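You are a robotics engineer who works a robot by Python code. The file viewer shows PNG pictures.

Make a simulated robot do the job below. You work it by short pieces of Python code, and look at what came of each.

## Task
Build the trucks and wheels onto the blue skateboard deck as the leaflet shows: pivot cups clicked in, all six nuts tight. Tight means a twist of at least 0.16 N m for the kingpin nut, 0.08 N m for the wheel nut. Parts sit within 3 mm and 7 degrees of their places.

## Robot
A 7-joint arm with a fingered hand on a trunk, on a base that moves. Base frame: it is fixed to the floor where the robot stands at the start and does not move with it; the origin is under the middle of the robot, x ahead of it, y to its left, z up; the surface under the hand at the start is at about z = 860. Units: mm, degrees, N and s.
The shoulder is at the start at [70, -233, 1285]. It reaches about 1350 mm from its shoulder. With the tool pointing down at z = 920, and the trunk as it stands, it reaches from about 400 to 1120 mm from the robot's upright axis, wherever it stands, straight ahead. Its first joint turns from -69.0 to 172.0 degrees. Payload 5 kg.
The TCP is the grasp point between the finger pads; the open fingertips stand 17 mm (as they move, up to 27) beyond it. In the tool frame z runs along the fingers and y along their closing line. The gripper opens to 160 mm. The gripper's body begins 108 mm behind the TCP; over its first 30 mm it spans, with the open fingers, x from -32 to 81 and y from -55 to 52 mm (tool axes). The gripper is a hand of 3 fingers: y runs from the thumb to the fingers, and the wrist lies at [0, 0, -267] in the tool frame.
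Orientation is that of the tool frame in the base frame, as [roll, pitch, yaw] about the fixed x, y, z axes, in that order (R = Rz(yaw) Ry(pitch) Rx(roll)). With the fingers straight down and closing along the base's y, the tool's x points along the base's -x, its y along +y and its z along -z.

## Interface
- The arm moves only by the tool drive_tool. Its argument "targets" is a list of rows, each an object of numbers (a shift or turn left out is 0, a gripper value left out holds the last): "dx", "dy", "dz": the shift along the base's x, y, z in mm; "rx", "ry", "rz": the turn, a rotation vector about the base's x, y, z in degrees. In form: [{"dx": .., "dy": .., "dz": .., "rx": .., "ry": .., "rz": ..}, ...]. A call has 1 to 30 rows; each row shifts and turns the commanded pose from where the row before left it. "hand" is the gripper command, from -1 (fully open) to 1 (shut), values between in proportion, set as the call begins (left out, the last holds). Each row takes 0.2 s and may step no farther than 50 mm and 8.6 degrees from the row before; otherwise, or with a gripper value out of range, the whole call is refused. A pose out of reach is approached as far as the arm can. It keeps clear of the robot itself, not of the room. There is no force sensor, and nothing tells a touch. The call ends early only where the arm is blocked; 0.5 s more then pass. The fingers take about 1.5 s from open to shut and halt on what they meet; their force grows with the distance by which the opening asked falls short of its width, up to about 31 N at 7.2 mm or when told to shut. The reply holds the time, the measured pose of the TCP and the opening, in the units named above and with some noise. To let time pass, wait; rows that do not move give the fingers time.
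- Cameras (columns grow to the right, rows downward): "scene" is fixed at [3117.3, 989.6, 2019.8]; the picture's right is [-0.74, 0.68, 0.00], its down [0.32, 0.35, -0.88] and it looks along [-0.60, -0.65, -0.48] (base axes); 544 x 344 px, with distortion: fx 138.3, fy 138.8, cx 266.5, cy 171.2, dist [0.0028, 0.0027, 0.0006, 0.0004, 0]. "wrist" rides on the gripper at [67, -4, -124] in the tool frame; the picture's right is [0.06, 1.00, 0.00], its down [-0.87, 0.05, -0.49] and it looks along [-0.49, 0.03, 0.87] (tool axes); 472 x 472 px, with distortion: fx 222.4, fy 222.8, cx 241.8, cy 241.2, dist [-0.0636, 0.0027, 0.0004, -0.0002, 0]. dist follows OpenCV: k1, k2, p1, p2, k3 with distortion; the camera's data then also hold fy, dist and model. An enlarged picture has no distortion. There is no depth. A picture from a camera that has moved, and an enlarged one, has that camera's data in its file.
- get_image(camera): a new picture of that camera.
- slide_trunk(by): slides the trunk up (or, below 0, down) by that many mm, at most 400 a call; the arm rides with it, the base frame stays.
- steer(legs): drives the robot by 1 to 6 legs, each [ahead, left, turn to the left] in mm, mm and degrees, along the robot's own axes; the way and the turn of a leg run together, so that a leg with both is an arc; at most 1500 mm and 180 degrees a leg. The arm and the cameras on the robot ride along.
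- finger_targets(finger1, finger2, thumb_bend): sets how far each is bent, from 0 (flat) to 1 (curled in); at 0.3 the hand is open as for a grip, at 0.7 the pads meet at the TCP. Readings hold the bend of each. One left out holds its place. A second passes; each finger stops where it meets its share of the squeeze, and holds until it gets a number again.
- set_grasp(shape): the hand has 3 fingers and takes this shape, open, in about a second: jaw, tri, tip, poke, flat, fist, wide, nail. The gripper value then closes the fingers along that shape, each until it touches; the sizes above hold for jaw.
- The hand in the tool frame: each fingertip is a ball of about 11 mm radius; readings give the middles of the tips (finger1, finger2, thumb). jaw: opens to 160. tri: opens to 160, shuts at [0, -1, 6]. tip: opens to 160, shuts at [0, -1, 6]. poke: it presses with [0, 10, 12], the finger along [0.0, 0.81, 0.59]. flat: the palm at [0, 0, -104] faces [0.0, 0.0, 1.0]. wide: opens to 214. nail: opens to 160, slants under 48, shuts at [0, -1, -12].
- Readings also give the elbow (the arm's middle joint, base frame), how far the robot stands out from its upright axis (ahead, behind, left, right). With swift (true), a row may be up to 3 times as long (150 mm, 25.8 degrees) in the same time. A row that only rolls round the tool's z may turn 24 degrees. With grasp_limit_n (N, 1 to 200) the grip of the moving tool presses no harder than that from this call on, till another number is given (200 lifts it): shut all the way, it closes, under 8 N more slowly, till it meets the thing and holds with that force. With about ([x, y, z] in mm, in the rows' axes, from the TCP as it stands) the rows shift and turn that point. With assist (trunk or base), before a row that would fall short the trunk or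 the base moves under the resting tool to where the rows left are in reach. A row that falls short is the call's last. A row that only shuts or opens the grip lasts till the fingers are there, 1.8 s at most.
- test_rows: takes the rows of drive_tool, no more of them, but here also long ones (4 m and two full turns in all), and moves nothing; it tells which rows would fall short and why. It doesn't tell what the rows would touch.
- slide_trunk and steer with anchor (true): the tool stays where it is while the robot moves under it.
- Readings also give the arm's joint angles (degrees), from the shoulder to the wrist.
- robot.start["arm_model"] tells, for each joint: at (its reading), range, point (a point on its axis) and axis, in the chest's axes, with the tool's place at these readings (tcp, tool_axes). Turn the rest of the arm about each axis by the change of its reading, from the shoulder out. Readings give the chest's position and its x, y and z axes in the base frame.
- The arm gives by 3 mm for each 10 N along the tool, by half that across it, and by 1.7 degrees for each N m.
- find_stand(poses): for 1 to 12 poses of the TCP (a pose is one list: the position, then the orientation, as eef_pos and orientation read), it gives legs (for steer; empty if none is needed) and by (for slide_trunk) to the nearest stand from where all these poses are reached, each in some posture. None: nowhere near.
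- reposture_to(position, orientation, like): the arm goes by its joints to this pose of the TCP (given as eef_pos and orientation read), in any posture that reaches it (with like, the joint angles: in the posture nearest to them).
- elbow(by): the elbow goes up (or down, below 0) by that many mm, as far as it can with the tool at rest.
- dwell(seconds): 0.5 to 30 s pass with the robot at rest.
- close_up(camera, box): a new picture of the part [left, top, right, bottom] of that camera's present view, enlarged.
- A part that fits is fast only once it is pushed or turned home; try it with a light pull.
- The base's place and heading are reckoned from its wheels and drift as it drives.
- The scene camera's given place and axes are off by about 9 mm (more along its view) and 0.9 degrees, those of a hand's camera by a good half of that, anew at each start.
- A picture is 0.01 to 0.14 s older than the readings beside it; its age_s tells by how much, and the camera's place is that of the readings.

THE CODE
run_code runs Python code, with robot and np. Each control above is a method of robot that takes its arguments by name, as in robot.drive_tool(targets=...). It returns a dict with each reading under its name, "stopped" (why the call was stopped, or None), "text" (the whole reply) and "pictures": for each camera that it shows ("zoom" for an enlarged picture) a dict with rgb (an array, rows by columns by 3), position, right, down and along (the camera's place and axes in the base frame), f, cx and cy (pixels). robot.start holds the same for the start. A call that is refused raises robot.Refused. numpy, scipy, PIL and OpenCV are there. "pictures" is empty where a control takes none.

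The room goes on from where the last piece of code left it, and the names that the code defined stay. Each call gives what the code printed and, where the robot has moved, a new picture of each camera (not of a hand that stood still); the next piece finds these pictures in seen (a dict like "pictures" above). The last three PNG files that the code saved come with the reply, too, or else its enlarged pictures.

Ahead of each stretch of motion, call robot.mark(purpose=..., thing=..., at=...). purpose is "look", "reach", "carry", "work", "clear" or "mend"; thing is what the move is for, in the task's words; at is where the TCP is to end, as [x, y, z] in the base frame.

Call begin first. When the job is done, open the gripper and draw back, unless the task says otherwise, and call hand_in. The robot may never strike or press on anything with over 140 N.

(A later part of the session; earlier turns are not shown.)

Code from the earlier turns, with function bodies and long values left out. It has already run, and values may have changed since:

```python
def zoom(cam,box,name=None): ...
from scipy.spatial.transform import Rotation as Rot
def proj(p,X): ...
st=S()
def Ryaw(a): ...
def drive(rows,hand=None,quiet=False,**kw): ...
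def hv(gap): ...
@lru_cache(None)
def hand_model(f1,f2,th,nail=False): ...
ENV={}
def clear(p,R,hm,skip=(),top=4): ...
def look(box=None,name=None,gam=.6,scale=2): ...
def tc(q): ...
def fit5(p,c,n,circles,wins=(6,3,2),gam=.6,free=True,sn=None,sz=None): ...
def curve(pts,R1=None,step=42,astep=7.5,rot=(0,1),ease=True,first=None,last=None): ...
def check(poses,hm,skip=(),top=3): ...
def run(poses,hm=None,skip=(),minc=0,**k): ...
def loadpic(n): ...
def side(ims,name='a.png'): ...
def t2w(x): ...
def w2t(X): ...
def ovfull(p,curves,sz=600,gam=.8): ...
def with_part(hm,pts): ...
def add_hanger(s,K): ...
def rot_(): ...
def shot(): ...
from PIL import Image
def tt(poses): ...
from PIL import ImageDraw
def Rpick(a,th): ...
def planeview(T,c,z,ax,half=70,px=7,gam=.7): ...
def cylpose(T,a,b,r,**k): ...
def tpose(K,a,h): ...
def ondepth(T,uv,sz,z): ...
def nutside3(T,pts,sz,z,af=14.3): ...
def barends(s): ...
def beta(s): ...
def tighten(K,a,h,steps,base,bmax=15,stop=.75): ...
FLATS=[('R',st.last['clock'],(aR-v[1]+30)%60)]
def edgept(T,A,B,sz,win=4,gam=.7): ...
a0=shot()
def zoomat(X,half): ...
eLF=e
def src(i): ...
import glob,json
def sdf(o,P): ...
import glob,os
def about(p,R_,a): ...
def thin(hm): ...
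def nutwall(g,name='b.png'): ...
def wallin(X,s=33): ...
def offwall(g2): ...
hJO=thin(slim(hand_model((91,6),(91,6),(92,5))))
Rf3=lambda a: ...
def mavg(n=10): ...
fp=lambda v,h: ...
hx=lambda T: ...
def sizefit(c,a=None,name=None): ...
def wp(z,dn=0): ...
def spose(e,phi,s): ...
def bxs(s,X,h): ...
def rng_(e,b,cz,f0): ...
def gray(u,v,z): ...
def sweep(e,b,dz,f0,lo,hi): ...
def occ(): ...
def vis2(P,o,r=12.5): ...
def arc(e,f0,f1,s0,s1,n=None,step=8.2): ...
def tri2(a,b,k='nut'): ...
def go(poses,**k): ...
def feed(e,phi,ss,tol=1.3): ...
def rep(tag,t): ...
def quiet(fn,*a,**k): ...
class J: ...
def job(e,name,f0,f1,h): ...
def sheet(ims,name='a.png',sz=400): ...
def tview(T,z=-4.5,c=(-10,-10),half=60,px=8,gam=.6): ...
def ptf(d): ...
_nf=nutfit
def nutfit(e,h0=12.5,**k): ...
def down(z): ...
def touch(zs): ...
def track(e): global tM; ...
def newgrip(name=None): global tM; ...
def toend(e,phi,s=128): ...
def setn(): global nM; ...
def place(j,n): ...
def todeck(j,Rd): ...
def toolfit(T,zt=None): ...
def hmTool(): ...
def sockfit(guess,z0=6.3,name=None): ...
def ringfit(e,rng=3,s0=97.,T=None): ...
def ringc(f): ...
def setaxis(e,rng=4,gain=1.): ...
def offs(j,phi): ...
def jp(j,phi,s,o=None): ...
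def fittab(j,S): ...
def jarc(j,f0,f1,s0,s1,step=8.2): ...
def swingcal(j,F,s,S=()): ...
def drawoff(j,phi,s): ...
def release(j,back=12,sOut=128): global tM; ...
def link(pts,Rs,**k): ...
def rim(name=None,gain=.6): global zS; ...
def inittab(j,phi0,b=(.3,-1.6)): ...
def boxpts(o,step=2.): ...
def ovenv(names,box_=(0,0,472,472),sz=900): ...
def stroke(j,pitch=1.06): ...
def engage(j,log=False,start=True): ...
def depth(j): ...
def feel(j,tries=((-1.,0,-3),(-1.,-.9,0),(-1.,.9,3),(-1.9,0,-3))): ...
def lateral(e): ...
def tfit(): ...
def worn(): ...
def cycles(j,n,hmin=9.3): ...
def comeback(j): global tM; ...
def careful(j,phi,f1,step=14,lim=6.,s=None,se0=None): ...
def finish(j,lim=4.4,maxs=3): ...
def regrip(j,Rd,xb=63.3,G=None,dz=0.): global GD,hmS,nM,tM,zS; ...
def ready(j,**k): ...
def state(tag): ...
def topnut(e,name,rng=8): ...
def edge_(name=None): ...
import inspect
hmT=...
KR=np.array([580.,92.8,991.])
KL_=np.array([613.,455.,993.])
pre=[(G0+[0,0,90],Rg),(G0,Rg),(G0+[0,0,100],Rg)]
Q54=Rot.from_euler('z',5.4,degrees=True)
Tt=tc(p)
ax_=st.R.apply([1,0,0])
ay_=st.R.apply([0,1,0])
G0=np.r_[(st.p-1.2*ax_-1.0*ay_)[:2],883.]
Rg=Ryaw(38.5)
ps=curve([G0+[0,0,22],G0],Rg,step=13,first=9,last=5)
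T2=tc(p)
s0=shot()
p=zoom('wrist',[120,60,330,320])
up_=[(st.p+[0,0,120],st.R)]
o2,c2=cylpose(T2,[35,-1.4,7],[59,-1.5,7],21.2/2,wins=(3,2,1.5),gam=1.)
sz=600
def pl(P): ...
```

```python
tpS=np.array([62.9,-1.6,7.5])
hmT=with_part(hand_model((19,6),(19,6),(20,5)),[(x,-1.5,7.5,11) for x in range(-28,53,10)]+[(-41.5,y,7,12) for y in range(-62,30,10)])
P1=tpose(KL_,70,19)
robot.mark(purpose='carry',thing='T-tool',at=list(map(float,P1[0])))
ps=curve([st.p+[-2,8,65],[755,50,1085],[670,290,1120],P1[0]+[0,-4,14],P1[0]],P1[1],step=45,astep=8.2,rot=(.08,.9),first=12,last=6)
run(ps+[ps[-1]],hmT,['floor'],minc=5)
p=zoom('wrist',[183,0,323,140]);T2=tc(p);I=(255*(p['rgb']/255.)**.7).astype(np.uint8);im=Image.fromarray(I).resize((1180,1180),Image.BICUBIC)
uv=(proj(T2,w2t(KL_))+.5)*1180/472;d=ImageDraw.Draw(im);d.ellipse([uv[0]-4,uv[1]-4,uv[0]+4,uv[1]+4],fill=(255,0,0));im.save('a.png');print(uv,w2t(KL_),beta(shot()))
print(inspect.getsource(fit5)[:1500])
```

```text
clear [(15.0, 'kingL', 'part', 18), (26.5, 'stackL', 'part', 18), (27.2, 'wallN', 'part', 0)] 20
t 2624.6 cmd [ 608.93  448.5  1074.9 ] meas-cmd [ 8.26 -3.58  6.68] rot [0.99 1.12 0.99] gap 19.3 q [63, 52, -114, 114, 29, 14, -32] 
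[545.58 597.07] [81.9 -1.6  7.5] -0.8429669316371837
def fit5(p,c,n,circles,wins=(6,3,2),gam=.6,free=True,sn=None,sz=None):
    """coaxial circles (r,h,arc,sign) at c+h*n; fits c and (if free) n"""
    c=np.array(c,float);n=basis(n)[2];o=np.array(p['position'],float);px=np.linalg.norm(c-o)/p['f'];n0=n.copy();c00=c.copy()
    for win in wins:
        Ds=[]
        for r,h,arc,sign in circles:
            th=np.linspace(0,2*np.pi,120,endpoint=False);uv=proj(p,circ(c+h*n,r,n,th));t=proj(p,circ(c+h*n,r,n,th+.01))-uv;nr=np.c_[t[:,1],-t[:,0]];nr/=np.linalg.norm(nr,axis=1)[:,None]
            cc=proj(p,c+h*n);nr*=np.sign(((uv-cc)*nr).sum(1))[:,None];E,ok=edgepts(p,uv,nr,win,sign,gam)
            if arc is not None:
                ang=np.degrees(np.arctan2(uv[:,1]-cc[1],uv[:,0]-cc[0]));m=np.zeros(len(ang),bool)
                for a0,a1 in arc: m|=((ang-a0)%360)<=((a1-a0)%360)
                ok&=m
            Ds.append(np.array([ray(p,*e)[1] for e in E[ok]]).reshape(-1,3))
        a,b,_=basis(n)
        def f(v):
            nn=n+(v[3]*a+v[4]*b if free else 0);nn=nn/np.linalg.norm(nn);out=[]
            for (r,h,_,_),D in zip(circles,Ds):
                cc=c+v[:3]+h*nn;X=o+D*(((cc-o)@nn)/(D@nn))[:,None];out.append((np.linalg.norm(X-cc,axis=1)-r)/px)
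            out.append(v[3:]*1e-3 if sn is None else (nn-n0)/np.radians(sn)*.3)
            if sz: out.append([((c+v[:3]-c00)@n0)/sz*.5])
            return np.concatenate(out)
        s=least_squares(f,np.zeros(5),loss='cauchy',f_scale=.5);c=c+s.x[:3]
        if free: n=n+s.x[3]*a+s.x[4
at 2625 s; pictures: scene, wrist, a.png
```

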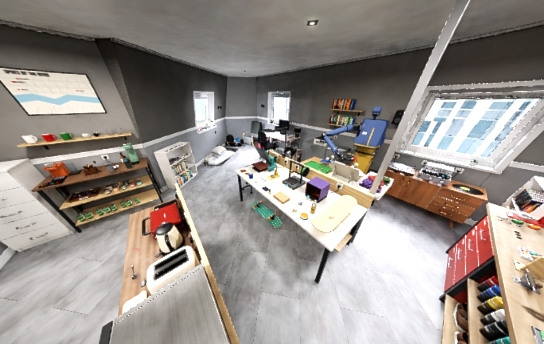

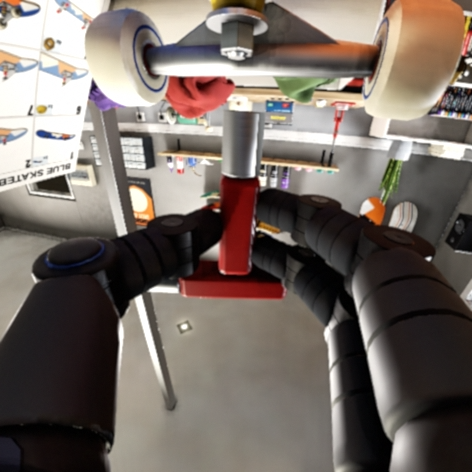

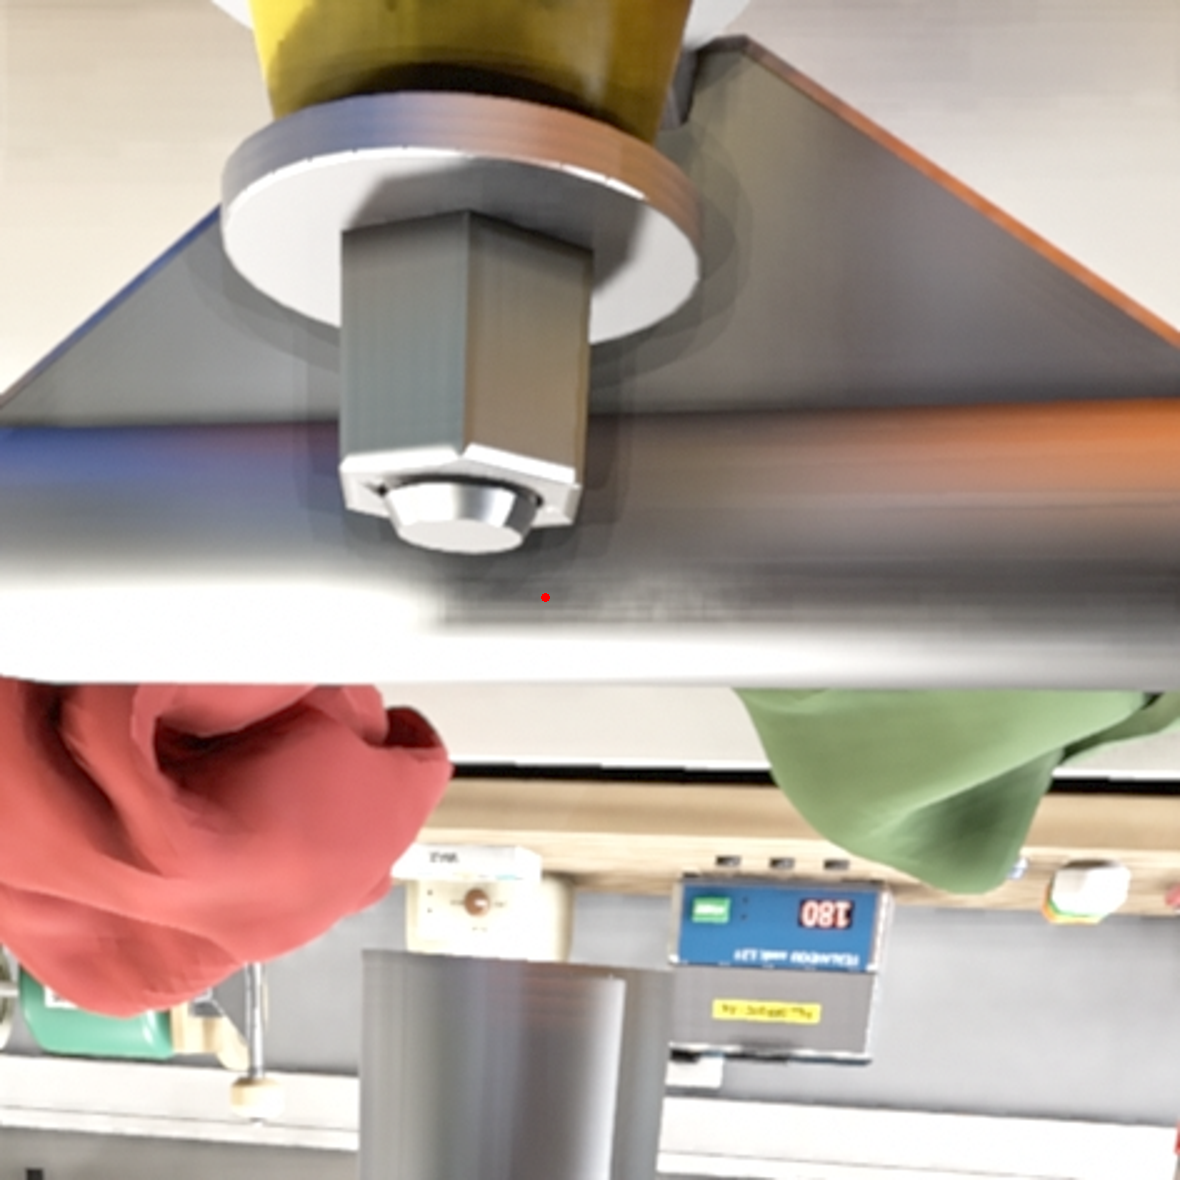

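```python
pts=[edgept(T2,(343,260),(341,440),1180),edgept(T2,(469,240),(465,430),1180,3),edgept(T2,(592,270),(586,460),1180)]
v=nutside3(T2,pts,1180,7.);zN=7+(8.13-v[2])/.067;v2=nutside3(T2,pts,1180,zN);print(np.round(pts,1),v,zN,v2)
Kt=ondepth(T2,(468,535),1180,zN);print('kingpin top',Kt)
def sockw(T,A,B,C,D,sz=1180):
    a_,b_=ondepth(T,edgept(T,A,B,sz),sz,7),ondepth(T,edgept(T,C,D,sz),sz,7);return (a_+b_)/2,b_[1]-a_[1]
print('socket now',sockw(T2,(362,1000),(360,1170),(671,1000),(663,1170)))
ns=sorted([int(os.path.basename(f).split('_')[0]) for f in glob.glob('pics/*_zoom.json')]);old=[]
for n in ns:
    if 2958<n<3150:
        d=json.load(open('pics/%d_zoom.json'%n))
        if abs(d['f']-222.4*472/110)<70 and d['position'][1]>300: old.append(n)
print(old)
if old:
    To=tc(loadpic('%d_zoom'%old[0]));print('socket then',sockw(To,(357,1050),(355,1170),(767,1065),(758,1170)))
    po=[edgept(To,(505,250),(493,500),1180),edgept(To,(669,230),(650,490),1180,3),edgept(To,(837,270),(815,520),1180)];print('nut then',nutside3(To,po,1180,7.))
def nutmeas(T,Kt,turn=0.):
    y,z=Kt[1],Kt[2]
    for win in(7,3):
        P=[]
        for k in range(3):
            an=np.radians(turn+30+60*k);c=[y-8.13*np.cos(an),z-8.13*np.sin(an)];A=(proj(T,np.r_[Kt[0]+11,c])+.5)*1180/472-.5;B=(proj(T,np.r_[Kt[0]+4.5,c])+.5)*1180/472-.5
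            P.append(edgept(T,A,B,1180,win+(2 if k==1 else 0)))
        v=nutside3(T,P,1180,7.);z=7+(8.13-v[2])/.067;v=nutside3(T,P,1180,z);y,turn=v[0],v[1]
    return y,z,turn,P
Kt[1]=v2[0];print(nutmeas(T2,Kt,v2[1])[:3])
KLs=t2w(Kt);print(KLs,'flats',(70-v2[1]+30)%60)
aL=70-v2[1]
robot.mark(purpose='work',thing='kingpin nut',at=list(map(float,tpose(KLs,aL,-9)[0])))
assert abs(v2[1])<8 and abs(zN-7)<9
ps=[tpose(KLs,aL,h) for h in(15,8,3.5,2,2)];run(ps)
def nutpic(K,box=[203,50,288,140],n=900):
    p=zoom('wrist',box);T=tc(p);im=Image.fromarray((255*(p['rgb']/255.)**.7).astype(np.uint8)).resize((1180,int(1180*p['rgb'].shape[0]/p['rgb'].shape[1])),Image.BICUBIC);d=ImageDraw.Draw(im)
    try:
        y,z,tu,P=nutmeas(T,w2t(K));print('nut y %.2f z %.2f turn %.1f'%(y,z,tu),'model',w2t(K).round(2))
        for u in P: d.ellipse([u[0]-4,u[1]-4,u[0]+4,u[1]+4],fill=(255,0,0))
    except Exception as e: print('no fit',e);y=z=tu=None
    im.save('a.png');return T,(y,z,tu)
T2,nm_=nutpic(KLs,[200,50,290,140])
```

```text
[[339.9 350. ]
 [465.5 335. ]
 [588.  365. ]] [-7.1   2.22  7.91] 10.308392541420798 [-7.23  2.22  8.12]
kingpin top [85.03 -6.52 10.31]
socket now (array([55.61, -1.65,  7.  ]), np.float64(20.801103449977074))
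[]
(np.float64(-7.187348490969905), np.float64(9.829185800519149), np.float64(1.9083607230444453))
[619.25 455.72 989.87] flats 37.77600883175492
t 2625.7 cmd [ 614.93  449.38 1054.77] meas-cmd [ 7.46 -2.47  7.3 ] rot [1.04 1.12 1.22] gap 19.3 q [61, 51, -113, 113, 30, 13, -33] 
nut y -1.64 z 11.79 turn 4.1 model [64.9 -1.6  7.5]
at 2626 s; pictures: scene, wrist, a.png
```

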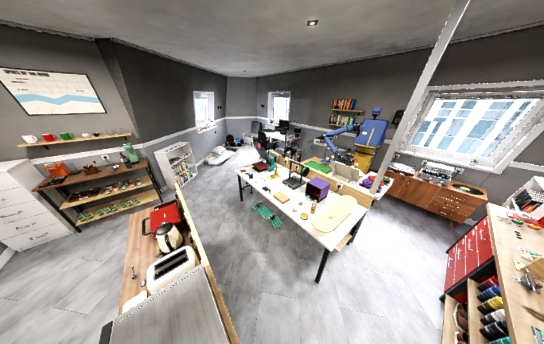

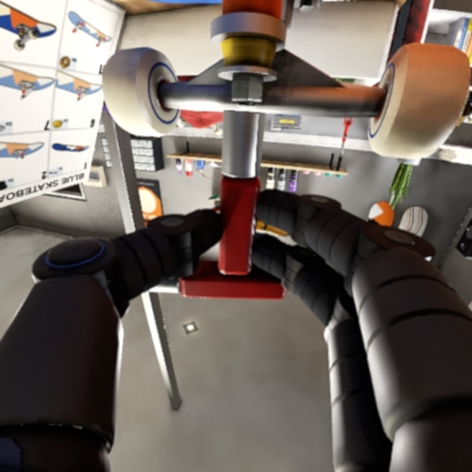

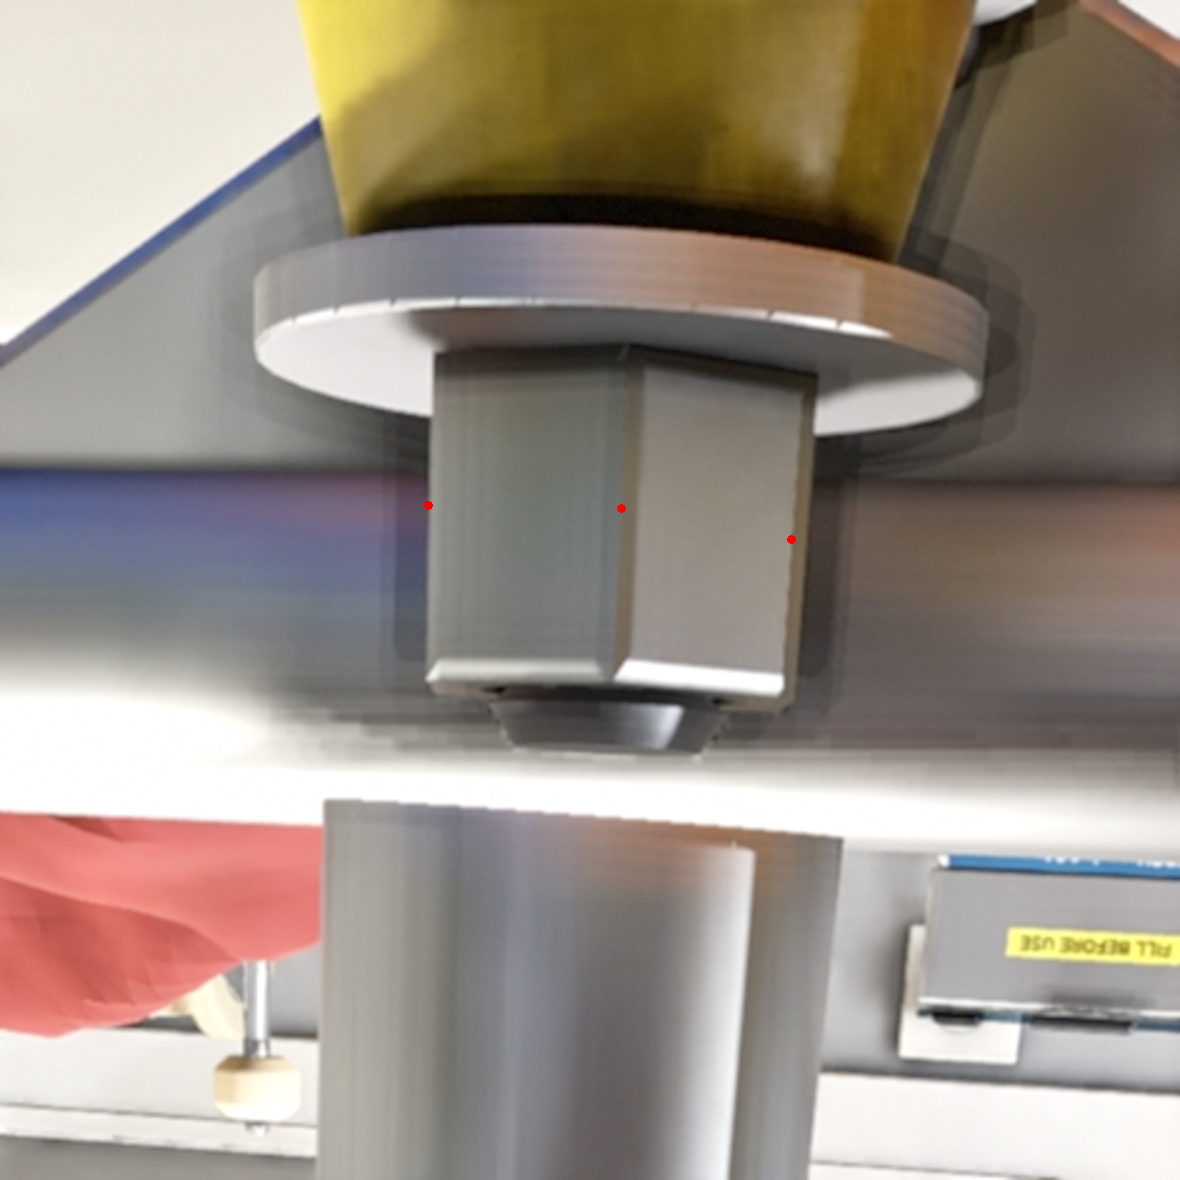

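```python
pts=[edgept(T2,(433,450),(426,640),1180,3),edgept(T2,(632,420),(623,640),1180,1.2),edgept(T2,(810,490),(797,660),1180,2)]
pm=np.array([627.5,530]);print(np.round(pts,1));pts[1]=pm
v=nutside3(T2,pts,1180,7.);zN=7+(8.13-v[2])/.067;v2=nutside3(T2,pts,1180,zN);print(v,zN,v2)
sw=sockw(T2,(323,860),(317,1150),(837,890),(810,1160));print('socket',sw,7+131*(21.2/sw[1]-1))
wl,wr=edgept(T2,(255,290),(255,335),1180,3),edgept(T2,(988,325),(985,370),1180,3);a_,b_=ondepth(T2,wl,1180,7),ondepth(T2,wr,1180,7);print('washer',(a_+b_)/2,b_[1]-a_[1])
oldp=[]
for n in ns:
    if n<ns[-12]:
        d=json.load(open('pics/%d_zoom.json'%n))
        if abs(d['along'][2]-.49)<.08 and 1000>d['position'][2]>960 and d['f']>900 and 2900<n<3600: oldp.append((n,round(d['f']),np.round(d['position']).tolist()))
print(oldp[-22:])
Kt=ondepth(T2,(606,752),1180,zN);print(Kt)
tpS=np.array([62.9,sw[0][1],8.4]);KLs=t2w(np.array([Kt[0],v2[0],8.4+.8*np.clip(zN-8.4,-2,2)]));aL=aL-.7*v2[1];print(KLs,aL)
ps=[tpose(KLs,aL,h) for h in(1,-.6,-2,-3.3,-4.6,-4.6)];run(ps);a0=shot();print('bar',barends(a0),beta(a0))
p=zoom('wrist',[200,50,290,140]);T2=tc(p);Image.fromarray((255*(p['rgb']/255.)**.7).astype(np.uint8)).resize((1180,1180),Image.BICUBIC).save('a.png')
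```

```text
[[427.9 544.9]
 [623.7 529.8]
 [803.6 575. ]]
[-1.35  3.64  8.11] 7.227304448596542 [-1.35  3.64  8.13]
socket (array([55.9 , -1.62,  7.  ]), np.float64(20.81703506002188)) 9.409968902510993
washer [78.53 -1.49  7.  ] 27.253275602826868
Traceback (most recent call last):
  File "code935", line 9, in <module>
    d=json.load(open('pics/%d_zoom.json'%n))
                ~~~~^^^^^^^^^^^^^^^^^^^^^^^
FileNotFoundError: [Errno 2] No such file or directory: 'pics/2_zoom.json'
at 2626 s; pictures: none, as the robot has not moved
```

```python
Kt=ondepth(T2,(606,752),1180,zN);print(Kt)
tpS=np.array([62.9,-1.62,8.4]);KLs=t2w(np.array([Kt[0],v2[0],7.4]));aL=aL-.7*v2[1];print(KLs,aL)
ps=[tpose(KLs,aL,h) for h in(1,-.6,-2,-3.3,-4.6,-4.6)];run(ps);a0=shot();print('bar',barends(a0),beta(a0))
def sockpic(name='a.png'):
    p=zoom('wrist',[200,50,290,140]);T=tc(p);im=Image.fromarray((255*(p['rgb']/255.)**.7).astype(np.uint8)).resize((1180,1180),Image.BICUBIC);im.save(name);return T
T2=sockpic()
```

```text
[65.22 -0.95  7.23]
[618.98 455.72 989.55] 65.2285198480165
t 2627.2 cmd [ 613.99  448.77 1047.85] meas-cmd [ 7.09 -2.18  6.58] rot [1.05 0.91 0.8 ] gap 19.1 q [59, 51, -113, 113, 32, 10, -35] 
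bar [287.84 291.53] -0.35034483232525887
at 2627 s; pictures: scene, wrist, a.png
```

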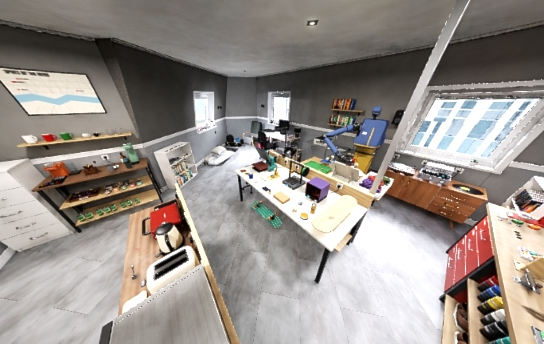

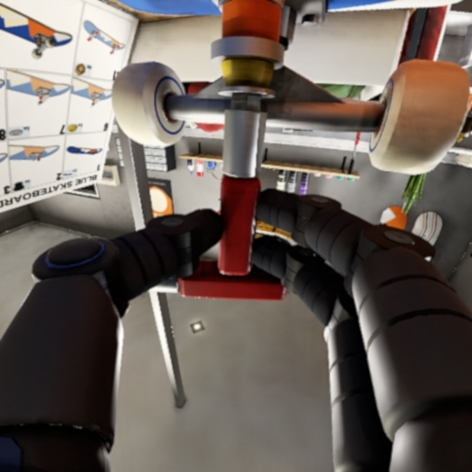

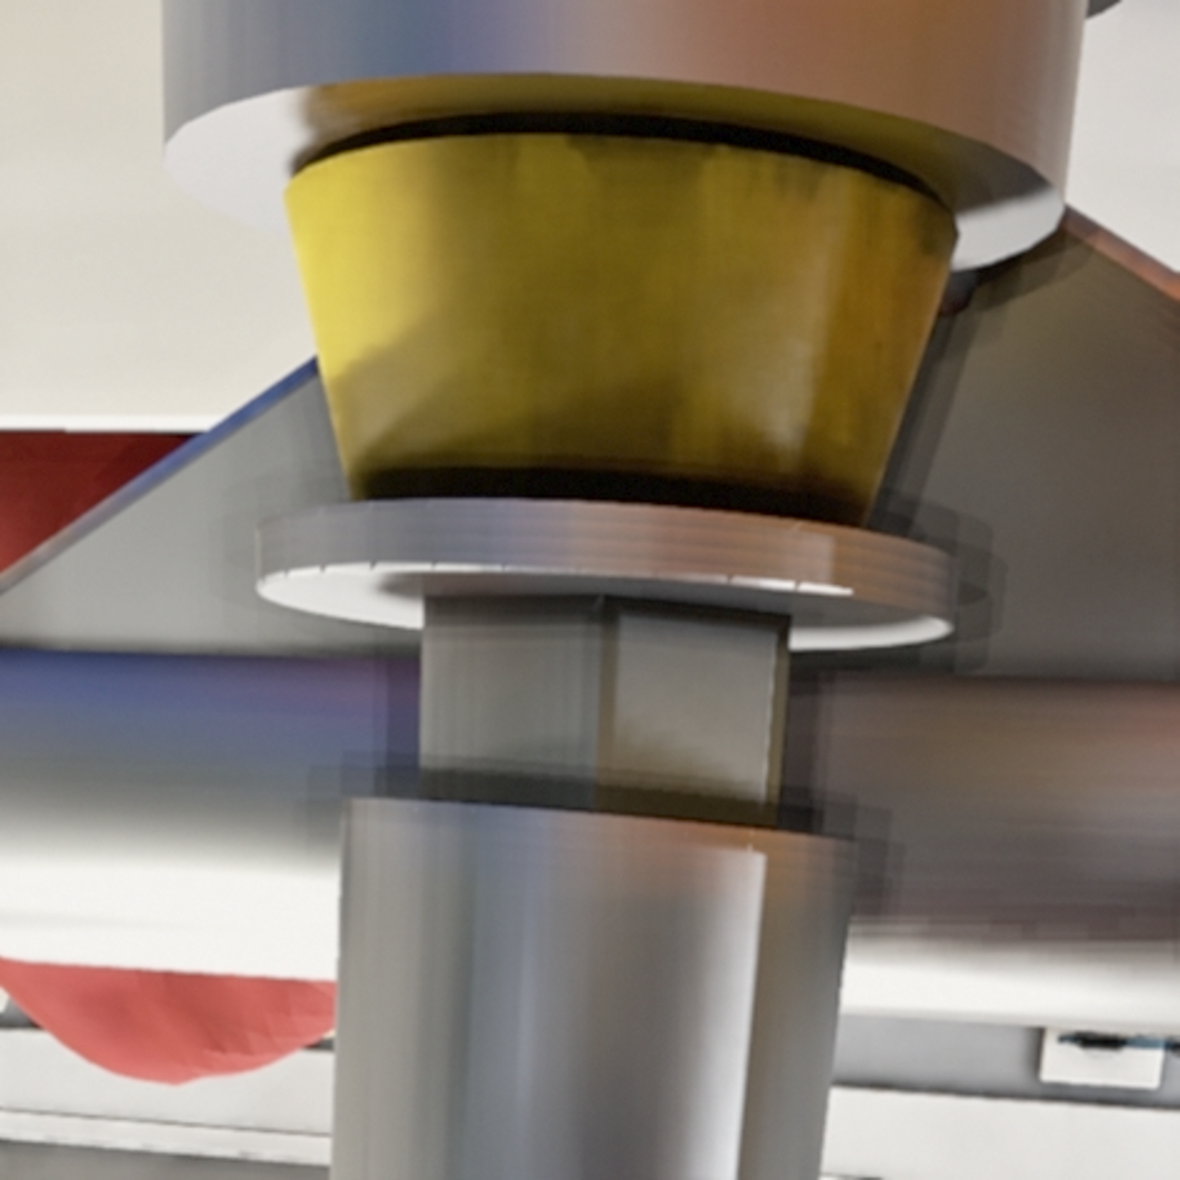

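```python
tpS=np.array([62.9,-1.15,8.2])
run([tpose(KLs,aL,h) for h in(-7,-9.0)]);b0=rot_()[2];print(beta(shot()),b0)
aL0=aL
aL,s=tighten(KLs,aL,-9.0,[7,6,5,4,4,4],b0,12.5,.9)
T2=sockpic('b.png');ovfull(s['T'],[],700).save('a.png')
```

```text
t 2628.2 cmd [ 614.5   448.75 1043.45] meas-cmd [ 8.03 -2.77  9.38] rot [1.17 0.94 0.85] gap 18.8 q [59, 50, -113, 113, 32, 10, -35] 
-0.02189682385653544 0.85
a 58.2 lag 0.50 twist 5.5 [1.2  0.7  1.35] [-8.8 -7.9  0.8] [[15.0, 16.6, 5.5], [-14.7, 17.3, 5.3], [-0.1, -21.0, 3.9]] 2628.8
a 52.2 lag 0.81 twist 10.6 [1.2  0.59 1.66] [-8.1 -6.3  0.1] [[15.0, 16.6, 5.5], [-15.1, 16.0, 5.4], [0.3, -21.9, 5.6]] 2629.8
a 47.2 lag 0.95 twist 13.9 [1.52 0.59 1.8 ] [-8.  -5.3  2.3] [[15.7, 16.2, 3.5], [-15.3, 15.1, 3.7], [0.3, -21.9, 5.6]] 2630.6
at 2631 s; pictures: scene, wrist, b.png, a.png
```

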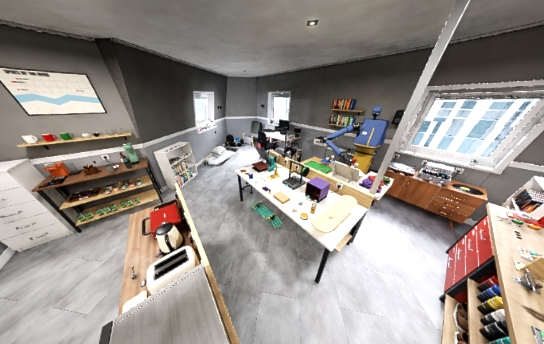

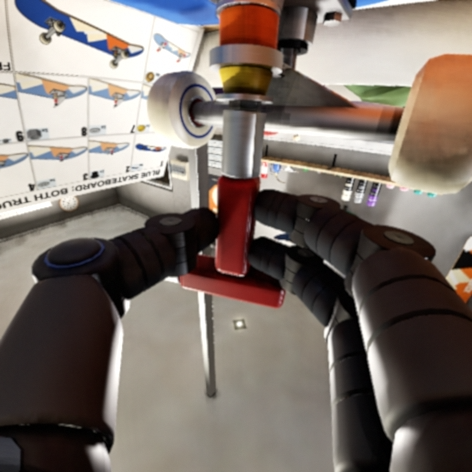

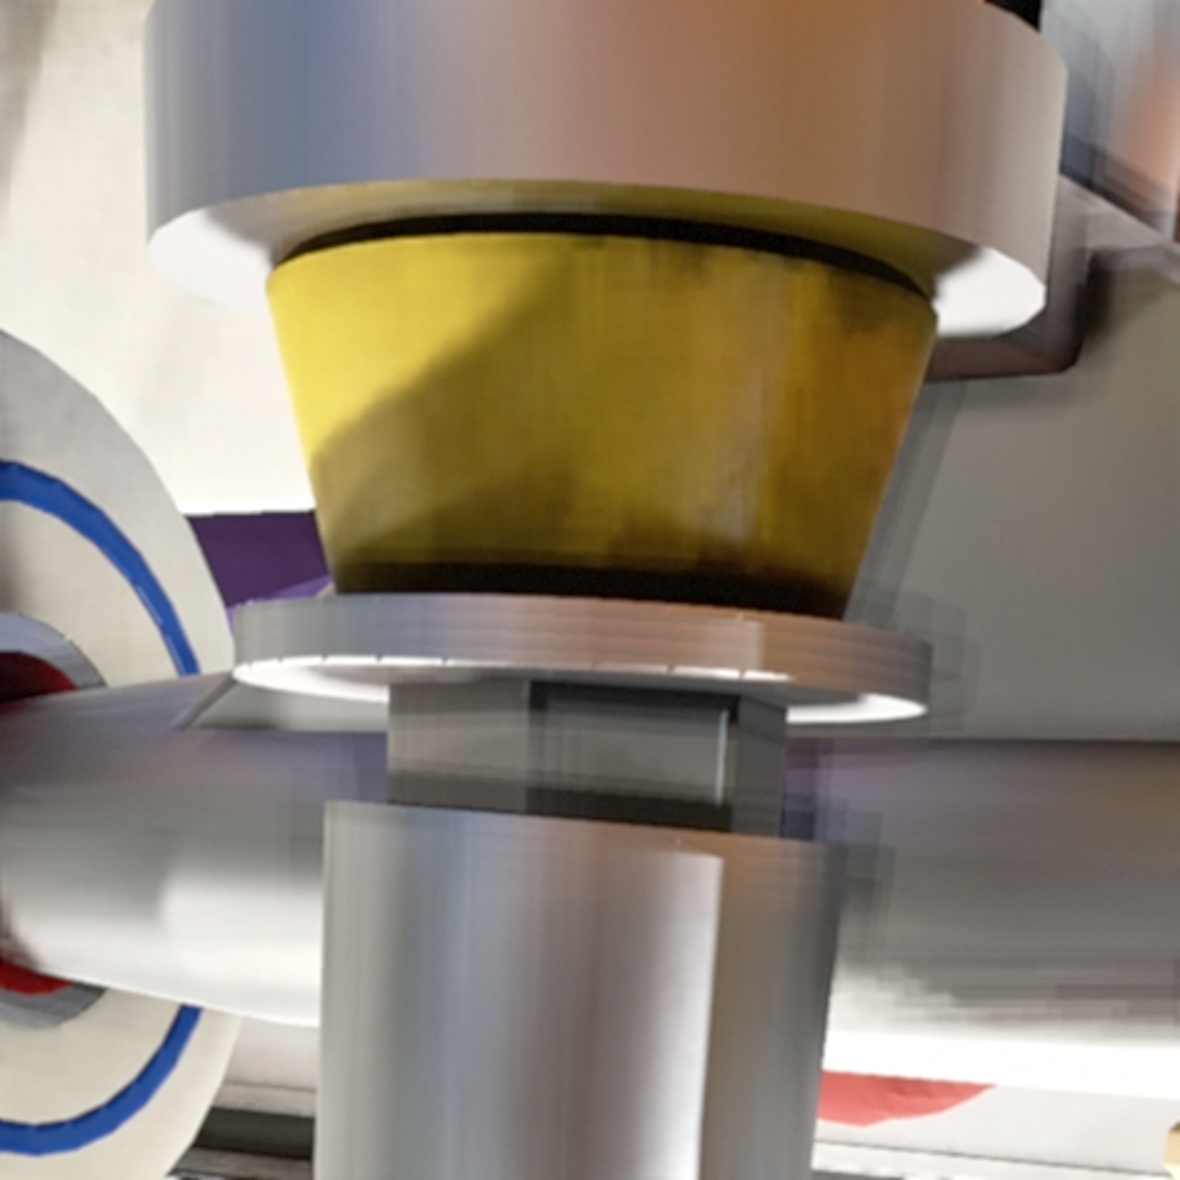

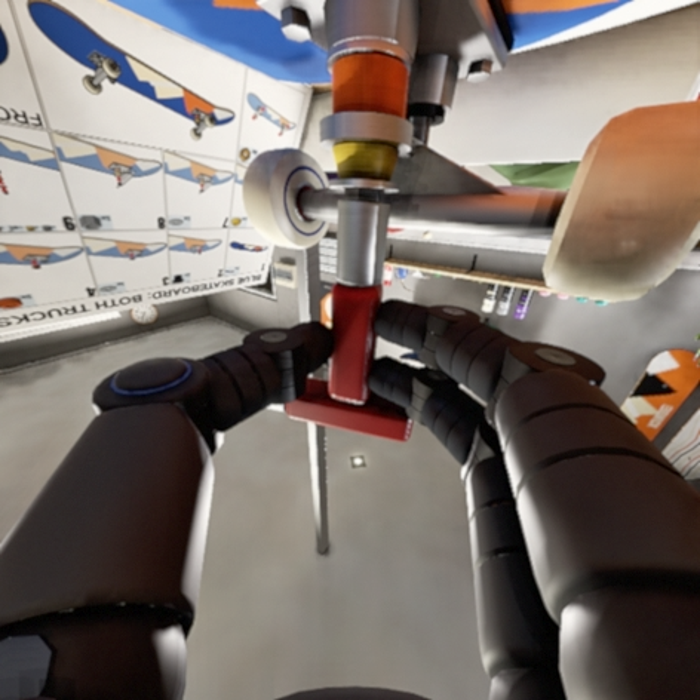

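```python
p=zoom('wrist',[255,20,325,110]);Image.fromarray((255*(p['rgb']/255.)**.55).astype(np.uint8)).rotate(180).resize((800,int(800*p['rgb'].shape[0]/p['rgb'].shape[1])),Image.BICUBIC).save('b.png')
aL,s=tighten(KLs,aL,-9.0,[-8,-7],b0,99,9)
robot.mark(purpose='clear',thing='kingpin nut',at=list(map(float,tpose(KLs,aL,8)[0])))
run([tpose(KLs,aL,h) for h in(-7,-3.5,1,6)]);s=shot();print(barends(s),beta(s))
T2=sockpic()
```

```text
a 55.2 lag 0.31 twist 8.7 [1.35 0.79 1.16] [-8.7 -8.7  2.9] [[14.6, 17.7, 4.4], [-15.0, 17.1, 4.6], [0.1, -21.5, 3.6]] 2631.5
a 62.2 lag 0.30 twist 1.7 [1.21 0.78 1.15] [-6.6 -7.9  1.4] [[15.0, 18.2, 5.8], [-15.1, 17.6, 6.0], [0.1, -20.5, 4.0]] 2632.5
t 2633.7 cmd [ 614.14  449.   1058.45] meas-cmd [ 6.7  -3.95  7.64] rot [1.18 0.74 1.06] gap 18.8 q [58, 51, -112, 115, 34, 7, -36] 
[287.5  290.65] -0.941478727093322
at 2634 s; pictures: scene, wrist, b.png, a.png
```

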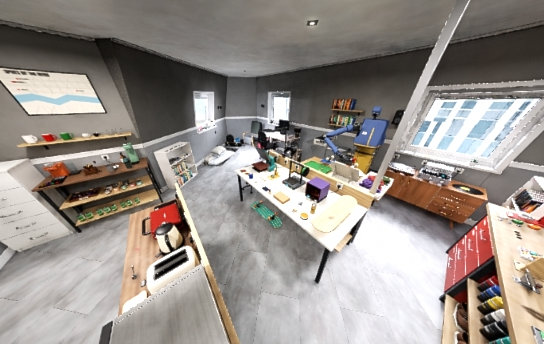

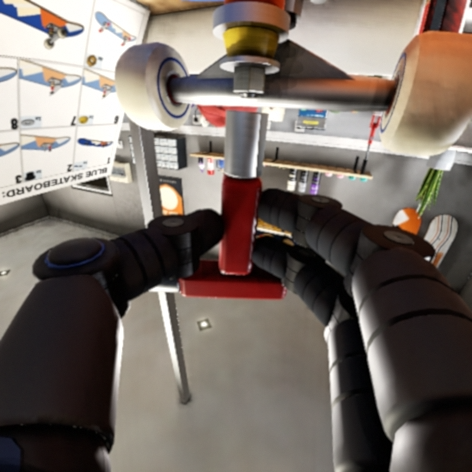

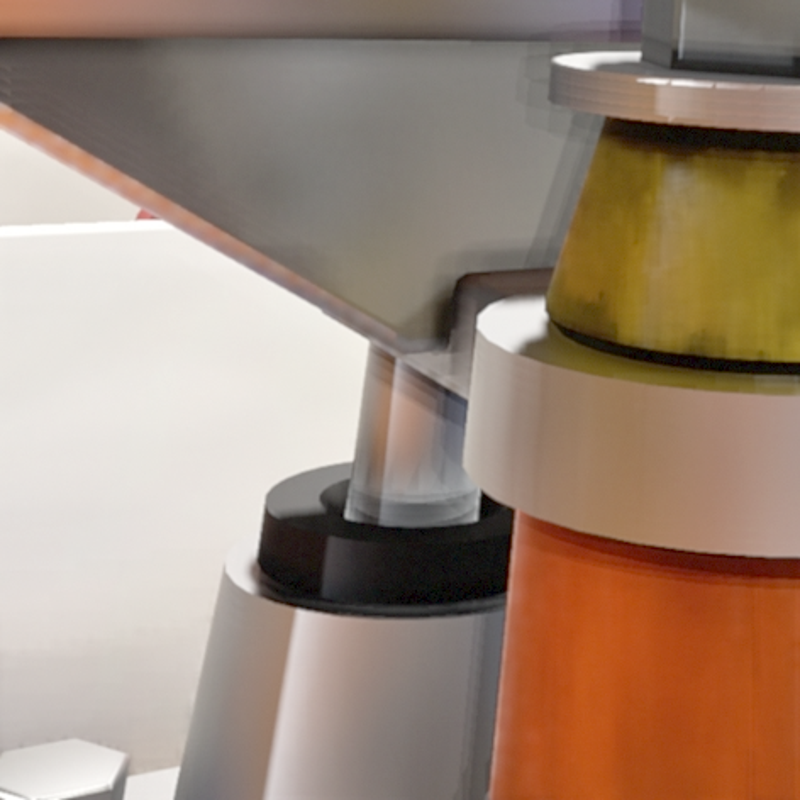

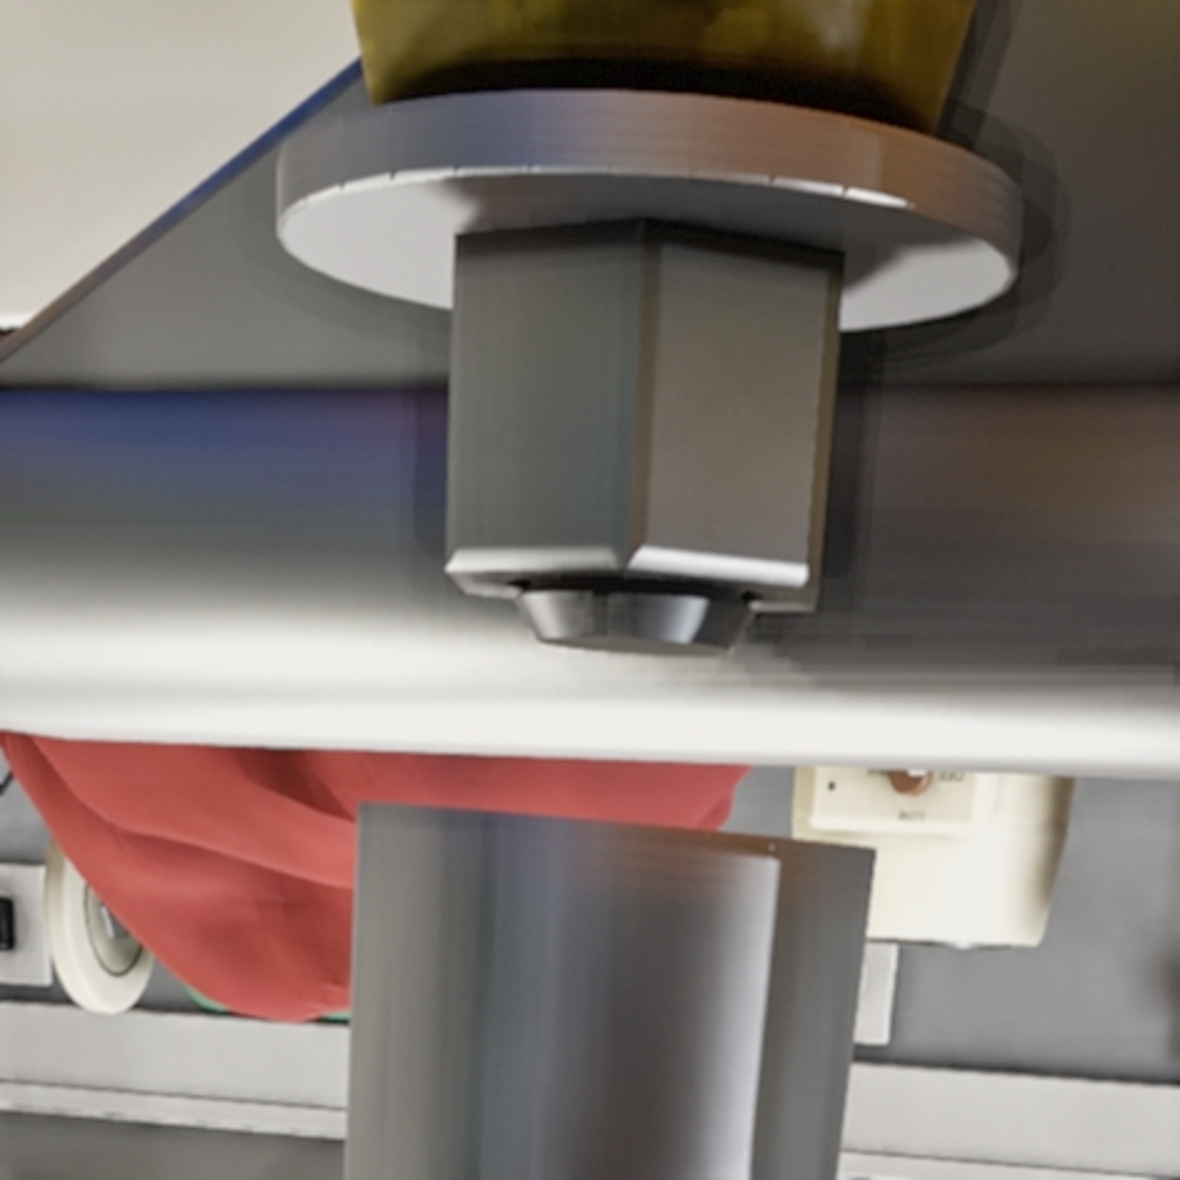

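```python
k=0
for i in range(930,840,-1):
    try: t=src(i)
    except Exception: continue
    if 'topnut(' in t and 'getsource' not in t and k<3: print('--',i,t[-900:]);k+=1
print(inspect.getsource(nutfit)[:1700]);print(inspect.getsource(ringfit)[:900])
print({k:(np.round(v,3).tolist() if isinstance(v,np.ndarray) else str(v)[:30]) for k,v in vars(eLF).items()})
```

```text
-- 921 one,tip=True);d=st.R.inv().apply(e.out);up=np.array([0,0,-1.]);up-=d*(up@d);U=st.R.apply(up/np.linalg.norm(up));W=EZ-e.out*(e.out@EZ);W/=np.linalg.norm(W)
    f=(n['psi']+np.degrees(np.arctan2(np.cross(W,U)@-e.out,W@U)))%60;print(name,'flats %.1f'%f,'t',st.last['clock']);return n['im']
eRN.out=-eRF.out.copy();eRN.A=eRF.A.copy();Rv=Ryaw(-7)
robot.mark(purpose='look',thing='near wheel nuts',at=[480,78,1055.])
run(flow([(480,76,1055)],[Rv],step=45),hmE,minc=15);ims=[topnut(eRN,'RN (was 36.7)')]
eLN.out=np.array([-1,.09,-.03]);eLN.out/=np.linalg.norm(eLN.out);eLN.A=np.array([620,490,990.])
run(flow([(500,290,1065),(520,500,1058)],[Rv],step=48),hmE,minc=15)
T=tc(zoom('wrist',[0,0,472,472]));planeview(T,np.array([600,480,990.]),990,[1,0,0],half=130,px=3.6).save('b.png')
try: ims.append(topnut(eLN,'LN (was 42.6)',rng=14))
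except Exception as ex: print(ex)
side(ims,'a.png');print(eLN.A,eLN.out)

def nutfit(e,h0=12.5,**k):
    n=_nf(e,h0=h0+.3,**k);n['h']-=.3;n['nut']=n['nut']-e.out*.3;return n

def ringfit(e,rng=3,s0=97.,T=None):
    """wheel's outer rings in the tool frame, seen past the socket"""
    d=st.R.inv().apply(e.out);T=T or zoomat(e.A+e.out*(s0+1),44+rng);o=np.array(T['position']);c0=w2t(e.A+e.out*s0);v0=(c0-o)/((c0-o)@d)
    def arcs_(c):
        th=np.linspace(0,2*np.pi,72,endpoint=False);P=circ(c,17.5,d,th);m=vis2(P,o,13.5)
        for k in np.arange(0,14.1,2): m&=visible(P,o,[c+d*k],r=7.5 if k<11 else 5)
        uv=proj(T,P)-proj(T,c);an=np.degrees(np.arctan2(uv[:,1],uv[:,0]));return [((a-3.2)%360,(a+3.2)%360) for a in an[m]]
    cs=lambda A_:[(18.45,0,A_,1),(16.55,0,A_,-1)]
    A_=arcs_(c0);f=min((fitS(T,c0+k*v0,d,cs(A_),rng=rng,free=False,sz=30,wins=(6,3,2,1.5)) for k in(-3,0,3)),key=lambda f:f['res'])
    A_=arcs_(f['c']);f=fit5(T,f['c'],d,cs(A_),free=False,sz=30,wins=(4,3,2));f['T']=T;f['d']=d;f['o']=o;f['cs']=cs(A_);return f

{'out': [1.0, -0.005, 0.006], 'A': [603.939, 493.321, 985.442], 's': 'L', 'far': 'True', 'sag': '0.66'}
at 2634 s; pictures: none, as the robot has not moved
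```

```python
eLF.out=np.array([1,-.04,0]);eLF.out/=np.linalg.norm(eLF.out);eLF.A=np.array([620.3,488.6,985.])
Rv=Rpick(104,72);Pv=np.array([798.,388,1066])-Rv.apply([67,-4,-124])
robot.mark(purpose='look',thing='left far wheel nut',at=list(map(float,Pv)))
ps=curve([st.p+[2,0,30],[670,470,1122],Pv],Rv,step=40,astep=8,rot=(.15,1),first=12,last=10)
run(ps+[ps[-1]],hmT,['kingL','stackL'],minc=8)
T=zoomat(eLF.A+eLF.out*101,24);I=Image.fromarray((255*(T['rgb']/255.)**.6).astype(np.uint8)).rotate(180).resize((800,800),Image.BICUBIC);I.save('b.png')
try: im=topnut(eLF,'LF (expected 36)',rng=10);im.resize((800,800)).save('a.png')
except Exception as ex: print('fit failed',ex)
```

```text
clear [(21.9, 'hbodyL', 'part', 0), (23.9, 'hmidL', 'part', 0), (25.8, 'web2L', 'part', 0)] 9
t 2636.5 cmd [ 760.58  521.55 1091.4 ] meas-cmd [ 6.18 -2.82  6.95] rot [0.21 1.54 0.43] gap 18.8 q [83, 32, -115, 84, -1, 47, -24] 
axis [ 1.   -0.04  0.  ] -> [ 1.   -0.07  0.01] ring moved [ 4.1 -1.7 -3.1] res 0.12
axis [ 1.   -0.07  0.01] -> [ 1.   -0.08  0.02] ring moved [ 0.5 -0.6  0.5] res 0.13
ring res 0.18 | nut face 9.01 over ring, dy 0.73, psi -17.2, score 0.053 tip 12.65 | gap -112.69 off y,z [-261.94    1.63]
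LF (expected 36) flats 31.4 t 2636.5
at 2637 s; pictures: scene, wrist, b.png, a.png
```

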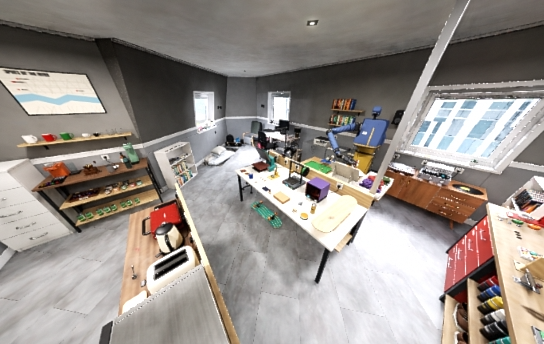

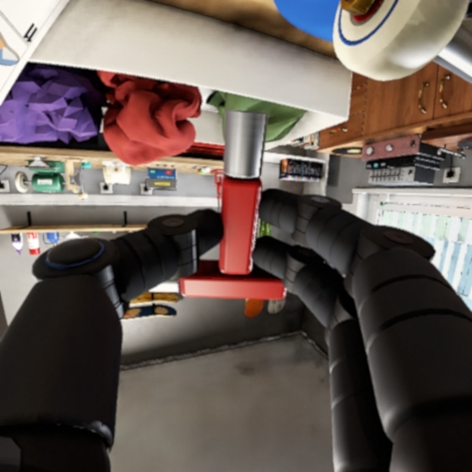

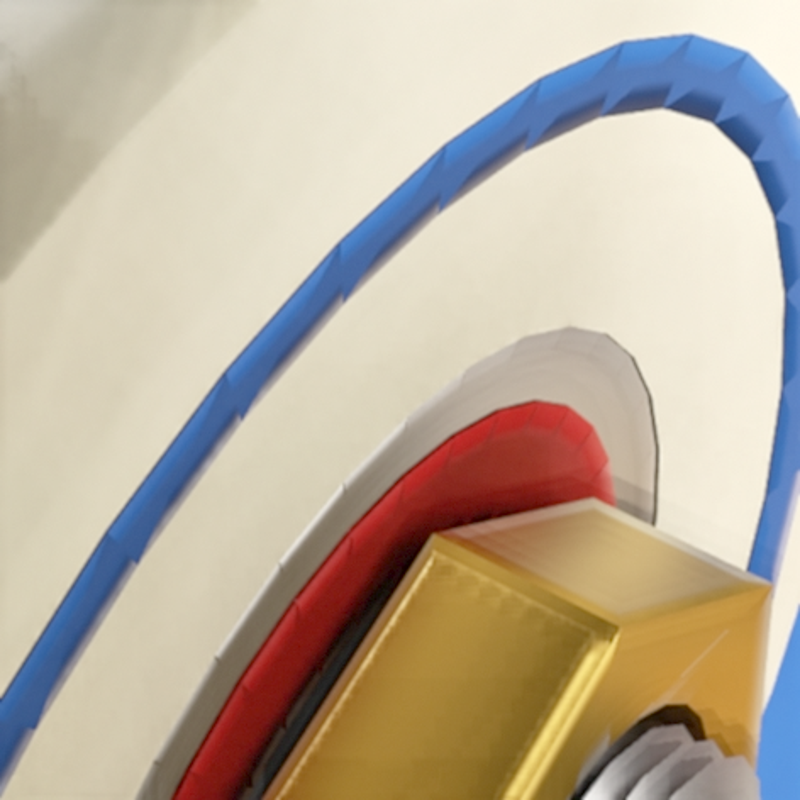

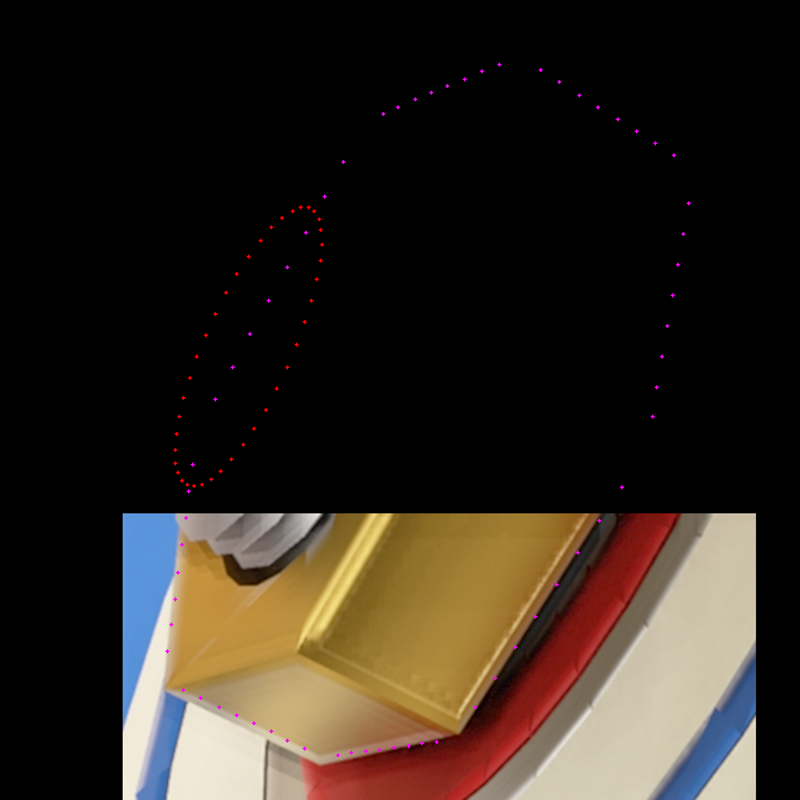

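```python
Rv=Rpick(104,68);Pv=np.array([806.,330,1074])-Rv.apply([67,-4,-124])
robot.mark(purpose='look',thing='left far wheel nut',at=list(map(float,Pv)))
ps=curve([Pv],Rv,step=35,astep=8,first=14,last=12)
run(ps+[ps[-1]],hmT,minc=8)
T=zoomat(eLF.A+eLF.out*101,24);I=Image.fromarray((255*(T['rgb']/255.)**.6).astype(np.uint8)).rotate(180).resize((800,800),Image.BICUBIC);I.save('b.png')
try: im=topnut(eLF,'LF (expected 36)',rng=6);im.resize((800,800)).save('a.png');topnut(eLF,'LF',rng=3)
except Exception as ex: print('fit failed',ex)
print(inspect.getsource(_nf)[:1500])
```

```text
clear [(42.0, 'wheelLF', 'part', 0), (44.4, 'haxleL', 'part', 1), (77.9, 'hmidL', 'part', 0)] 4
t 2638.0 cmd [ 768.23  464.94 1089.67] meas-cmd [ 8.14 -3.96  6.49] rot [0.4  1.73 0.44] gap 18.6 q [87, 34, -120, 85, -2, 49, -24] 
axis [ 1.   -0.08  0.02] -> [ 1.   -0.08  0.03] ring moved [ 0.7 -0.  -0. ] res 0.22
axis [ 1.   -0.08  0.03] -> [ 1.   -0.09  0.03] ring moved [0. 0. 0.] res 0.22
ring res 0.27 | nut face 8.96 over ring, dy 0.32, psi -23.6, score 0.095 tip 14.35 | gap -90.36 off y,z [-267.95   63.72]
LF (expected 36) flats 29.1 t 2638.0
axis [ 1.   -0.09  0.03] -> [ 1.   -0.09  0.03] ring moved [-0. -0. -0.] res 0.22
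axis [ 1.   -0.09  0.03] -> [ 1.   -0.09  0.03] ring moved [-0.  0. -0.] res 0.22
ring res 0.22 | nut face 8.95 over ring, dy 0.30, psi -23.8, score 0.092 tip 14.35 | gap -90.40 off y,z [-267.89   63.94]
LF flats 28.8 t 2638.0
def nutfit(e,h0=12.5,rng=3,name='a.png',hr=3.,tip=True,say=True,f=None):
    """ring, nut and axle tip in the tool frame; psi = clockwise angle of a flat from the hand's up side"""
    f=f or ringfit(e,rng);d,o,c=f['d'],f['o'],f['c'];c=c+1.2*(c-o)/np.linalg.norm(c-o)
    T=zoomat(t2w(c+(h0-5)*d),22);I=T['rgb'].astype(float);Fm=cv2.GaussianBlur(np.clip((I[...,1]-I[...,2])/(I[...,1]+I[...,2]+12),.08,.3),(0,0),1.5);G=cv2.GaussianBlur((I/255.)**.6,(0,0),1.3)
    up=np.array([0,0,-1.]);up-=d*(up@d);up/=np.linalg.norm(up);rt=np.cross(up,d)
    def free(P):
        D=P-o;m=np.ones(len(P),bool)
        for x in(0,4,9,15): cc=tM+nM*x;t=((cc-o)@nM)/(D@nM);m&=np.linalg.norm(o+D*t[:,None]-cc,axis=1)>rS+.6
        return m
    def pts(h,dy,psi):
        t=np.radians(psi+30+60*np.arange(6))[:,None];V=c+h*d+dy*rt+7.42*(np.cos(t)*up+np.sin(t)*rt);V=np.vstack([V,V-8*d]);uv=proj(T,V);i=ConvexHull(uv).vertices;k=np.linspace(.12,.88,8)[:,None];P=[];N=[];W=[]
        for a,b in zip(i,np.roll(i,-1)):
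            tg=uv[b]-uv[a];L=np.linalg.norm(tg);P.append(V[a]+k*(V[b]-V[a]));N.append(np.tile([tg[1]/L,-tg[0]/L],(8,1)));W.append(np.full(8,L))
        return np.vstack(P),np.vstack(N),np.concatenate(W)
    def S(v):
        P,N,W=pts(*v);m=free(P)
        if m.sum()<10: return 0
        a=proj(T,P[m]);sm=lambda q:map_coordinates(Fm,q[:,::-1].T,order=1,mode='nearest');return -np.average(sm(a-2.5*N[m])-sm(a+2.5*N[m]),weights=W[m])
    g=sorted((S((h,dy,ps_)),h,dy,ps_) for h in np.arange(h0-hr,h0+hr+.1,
at 2638 s; pictures: scene, wrist, b.png, a.png
```

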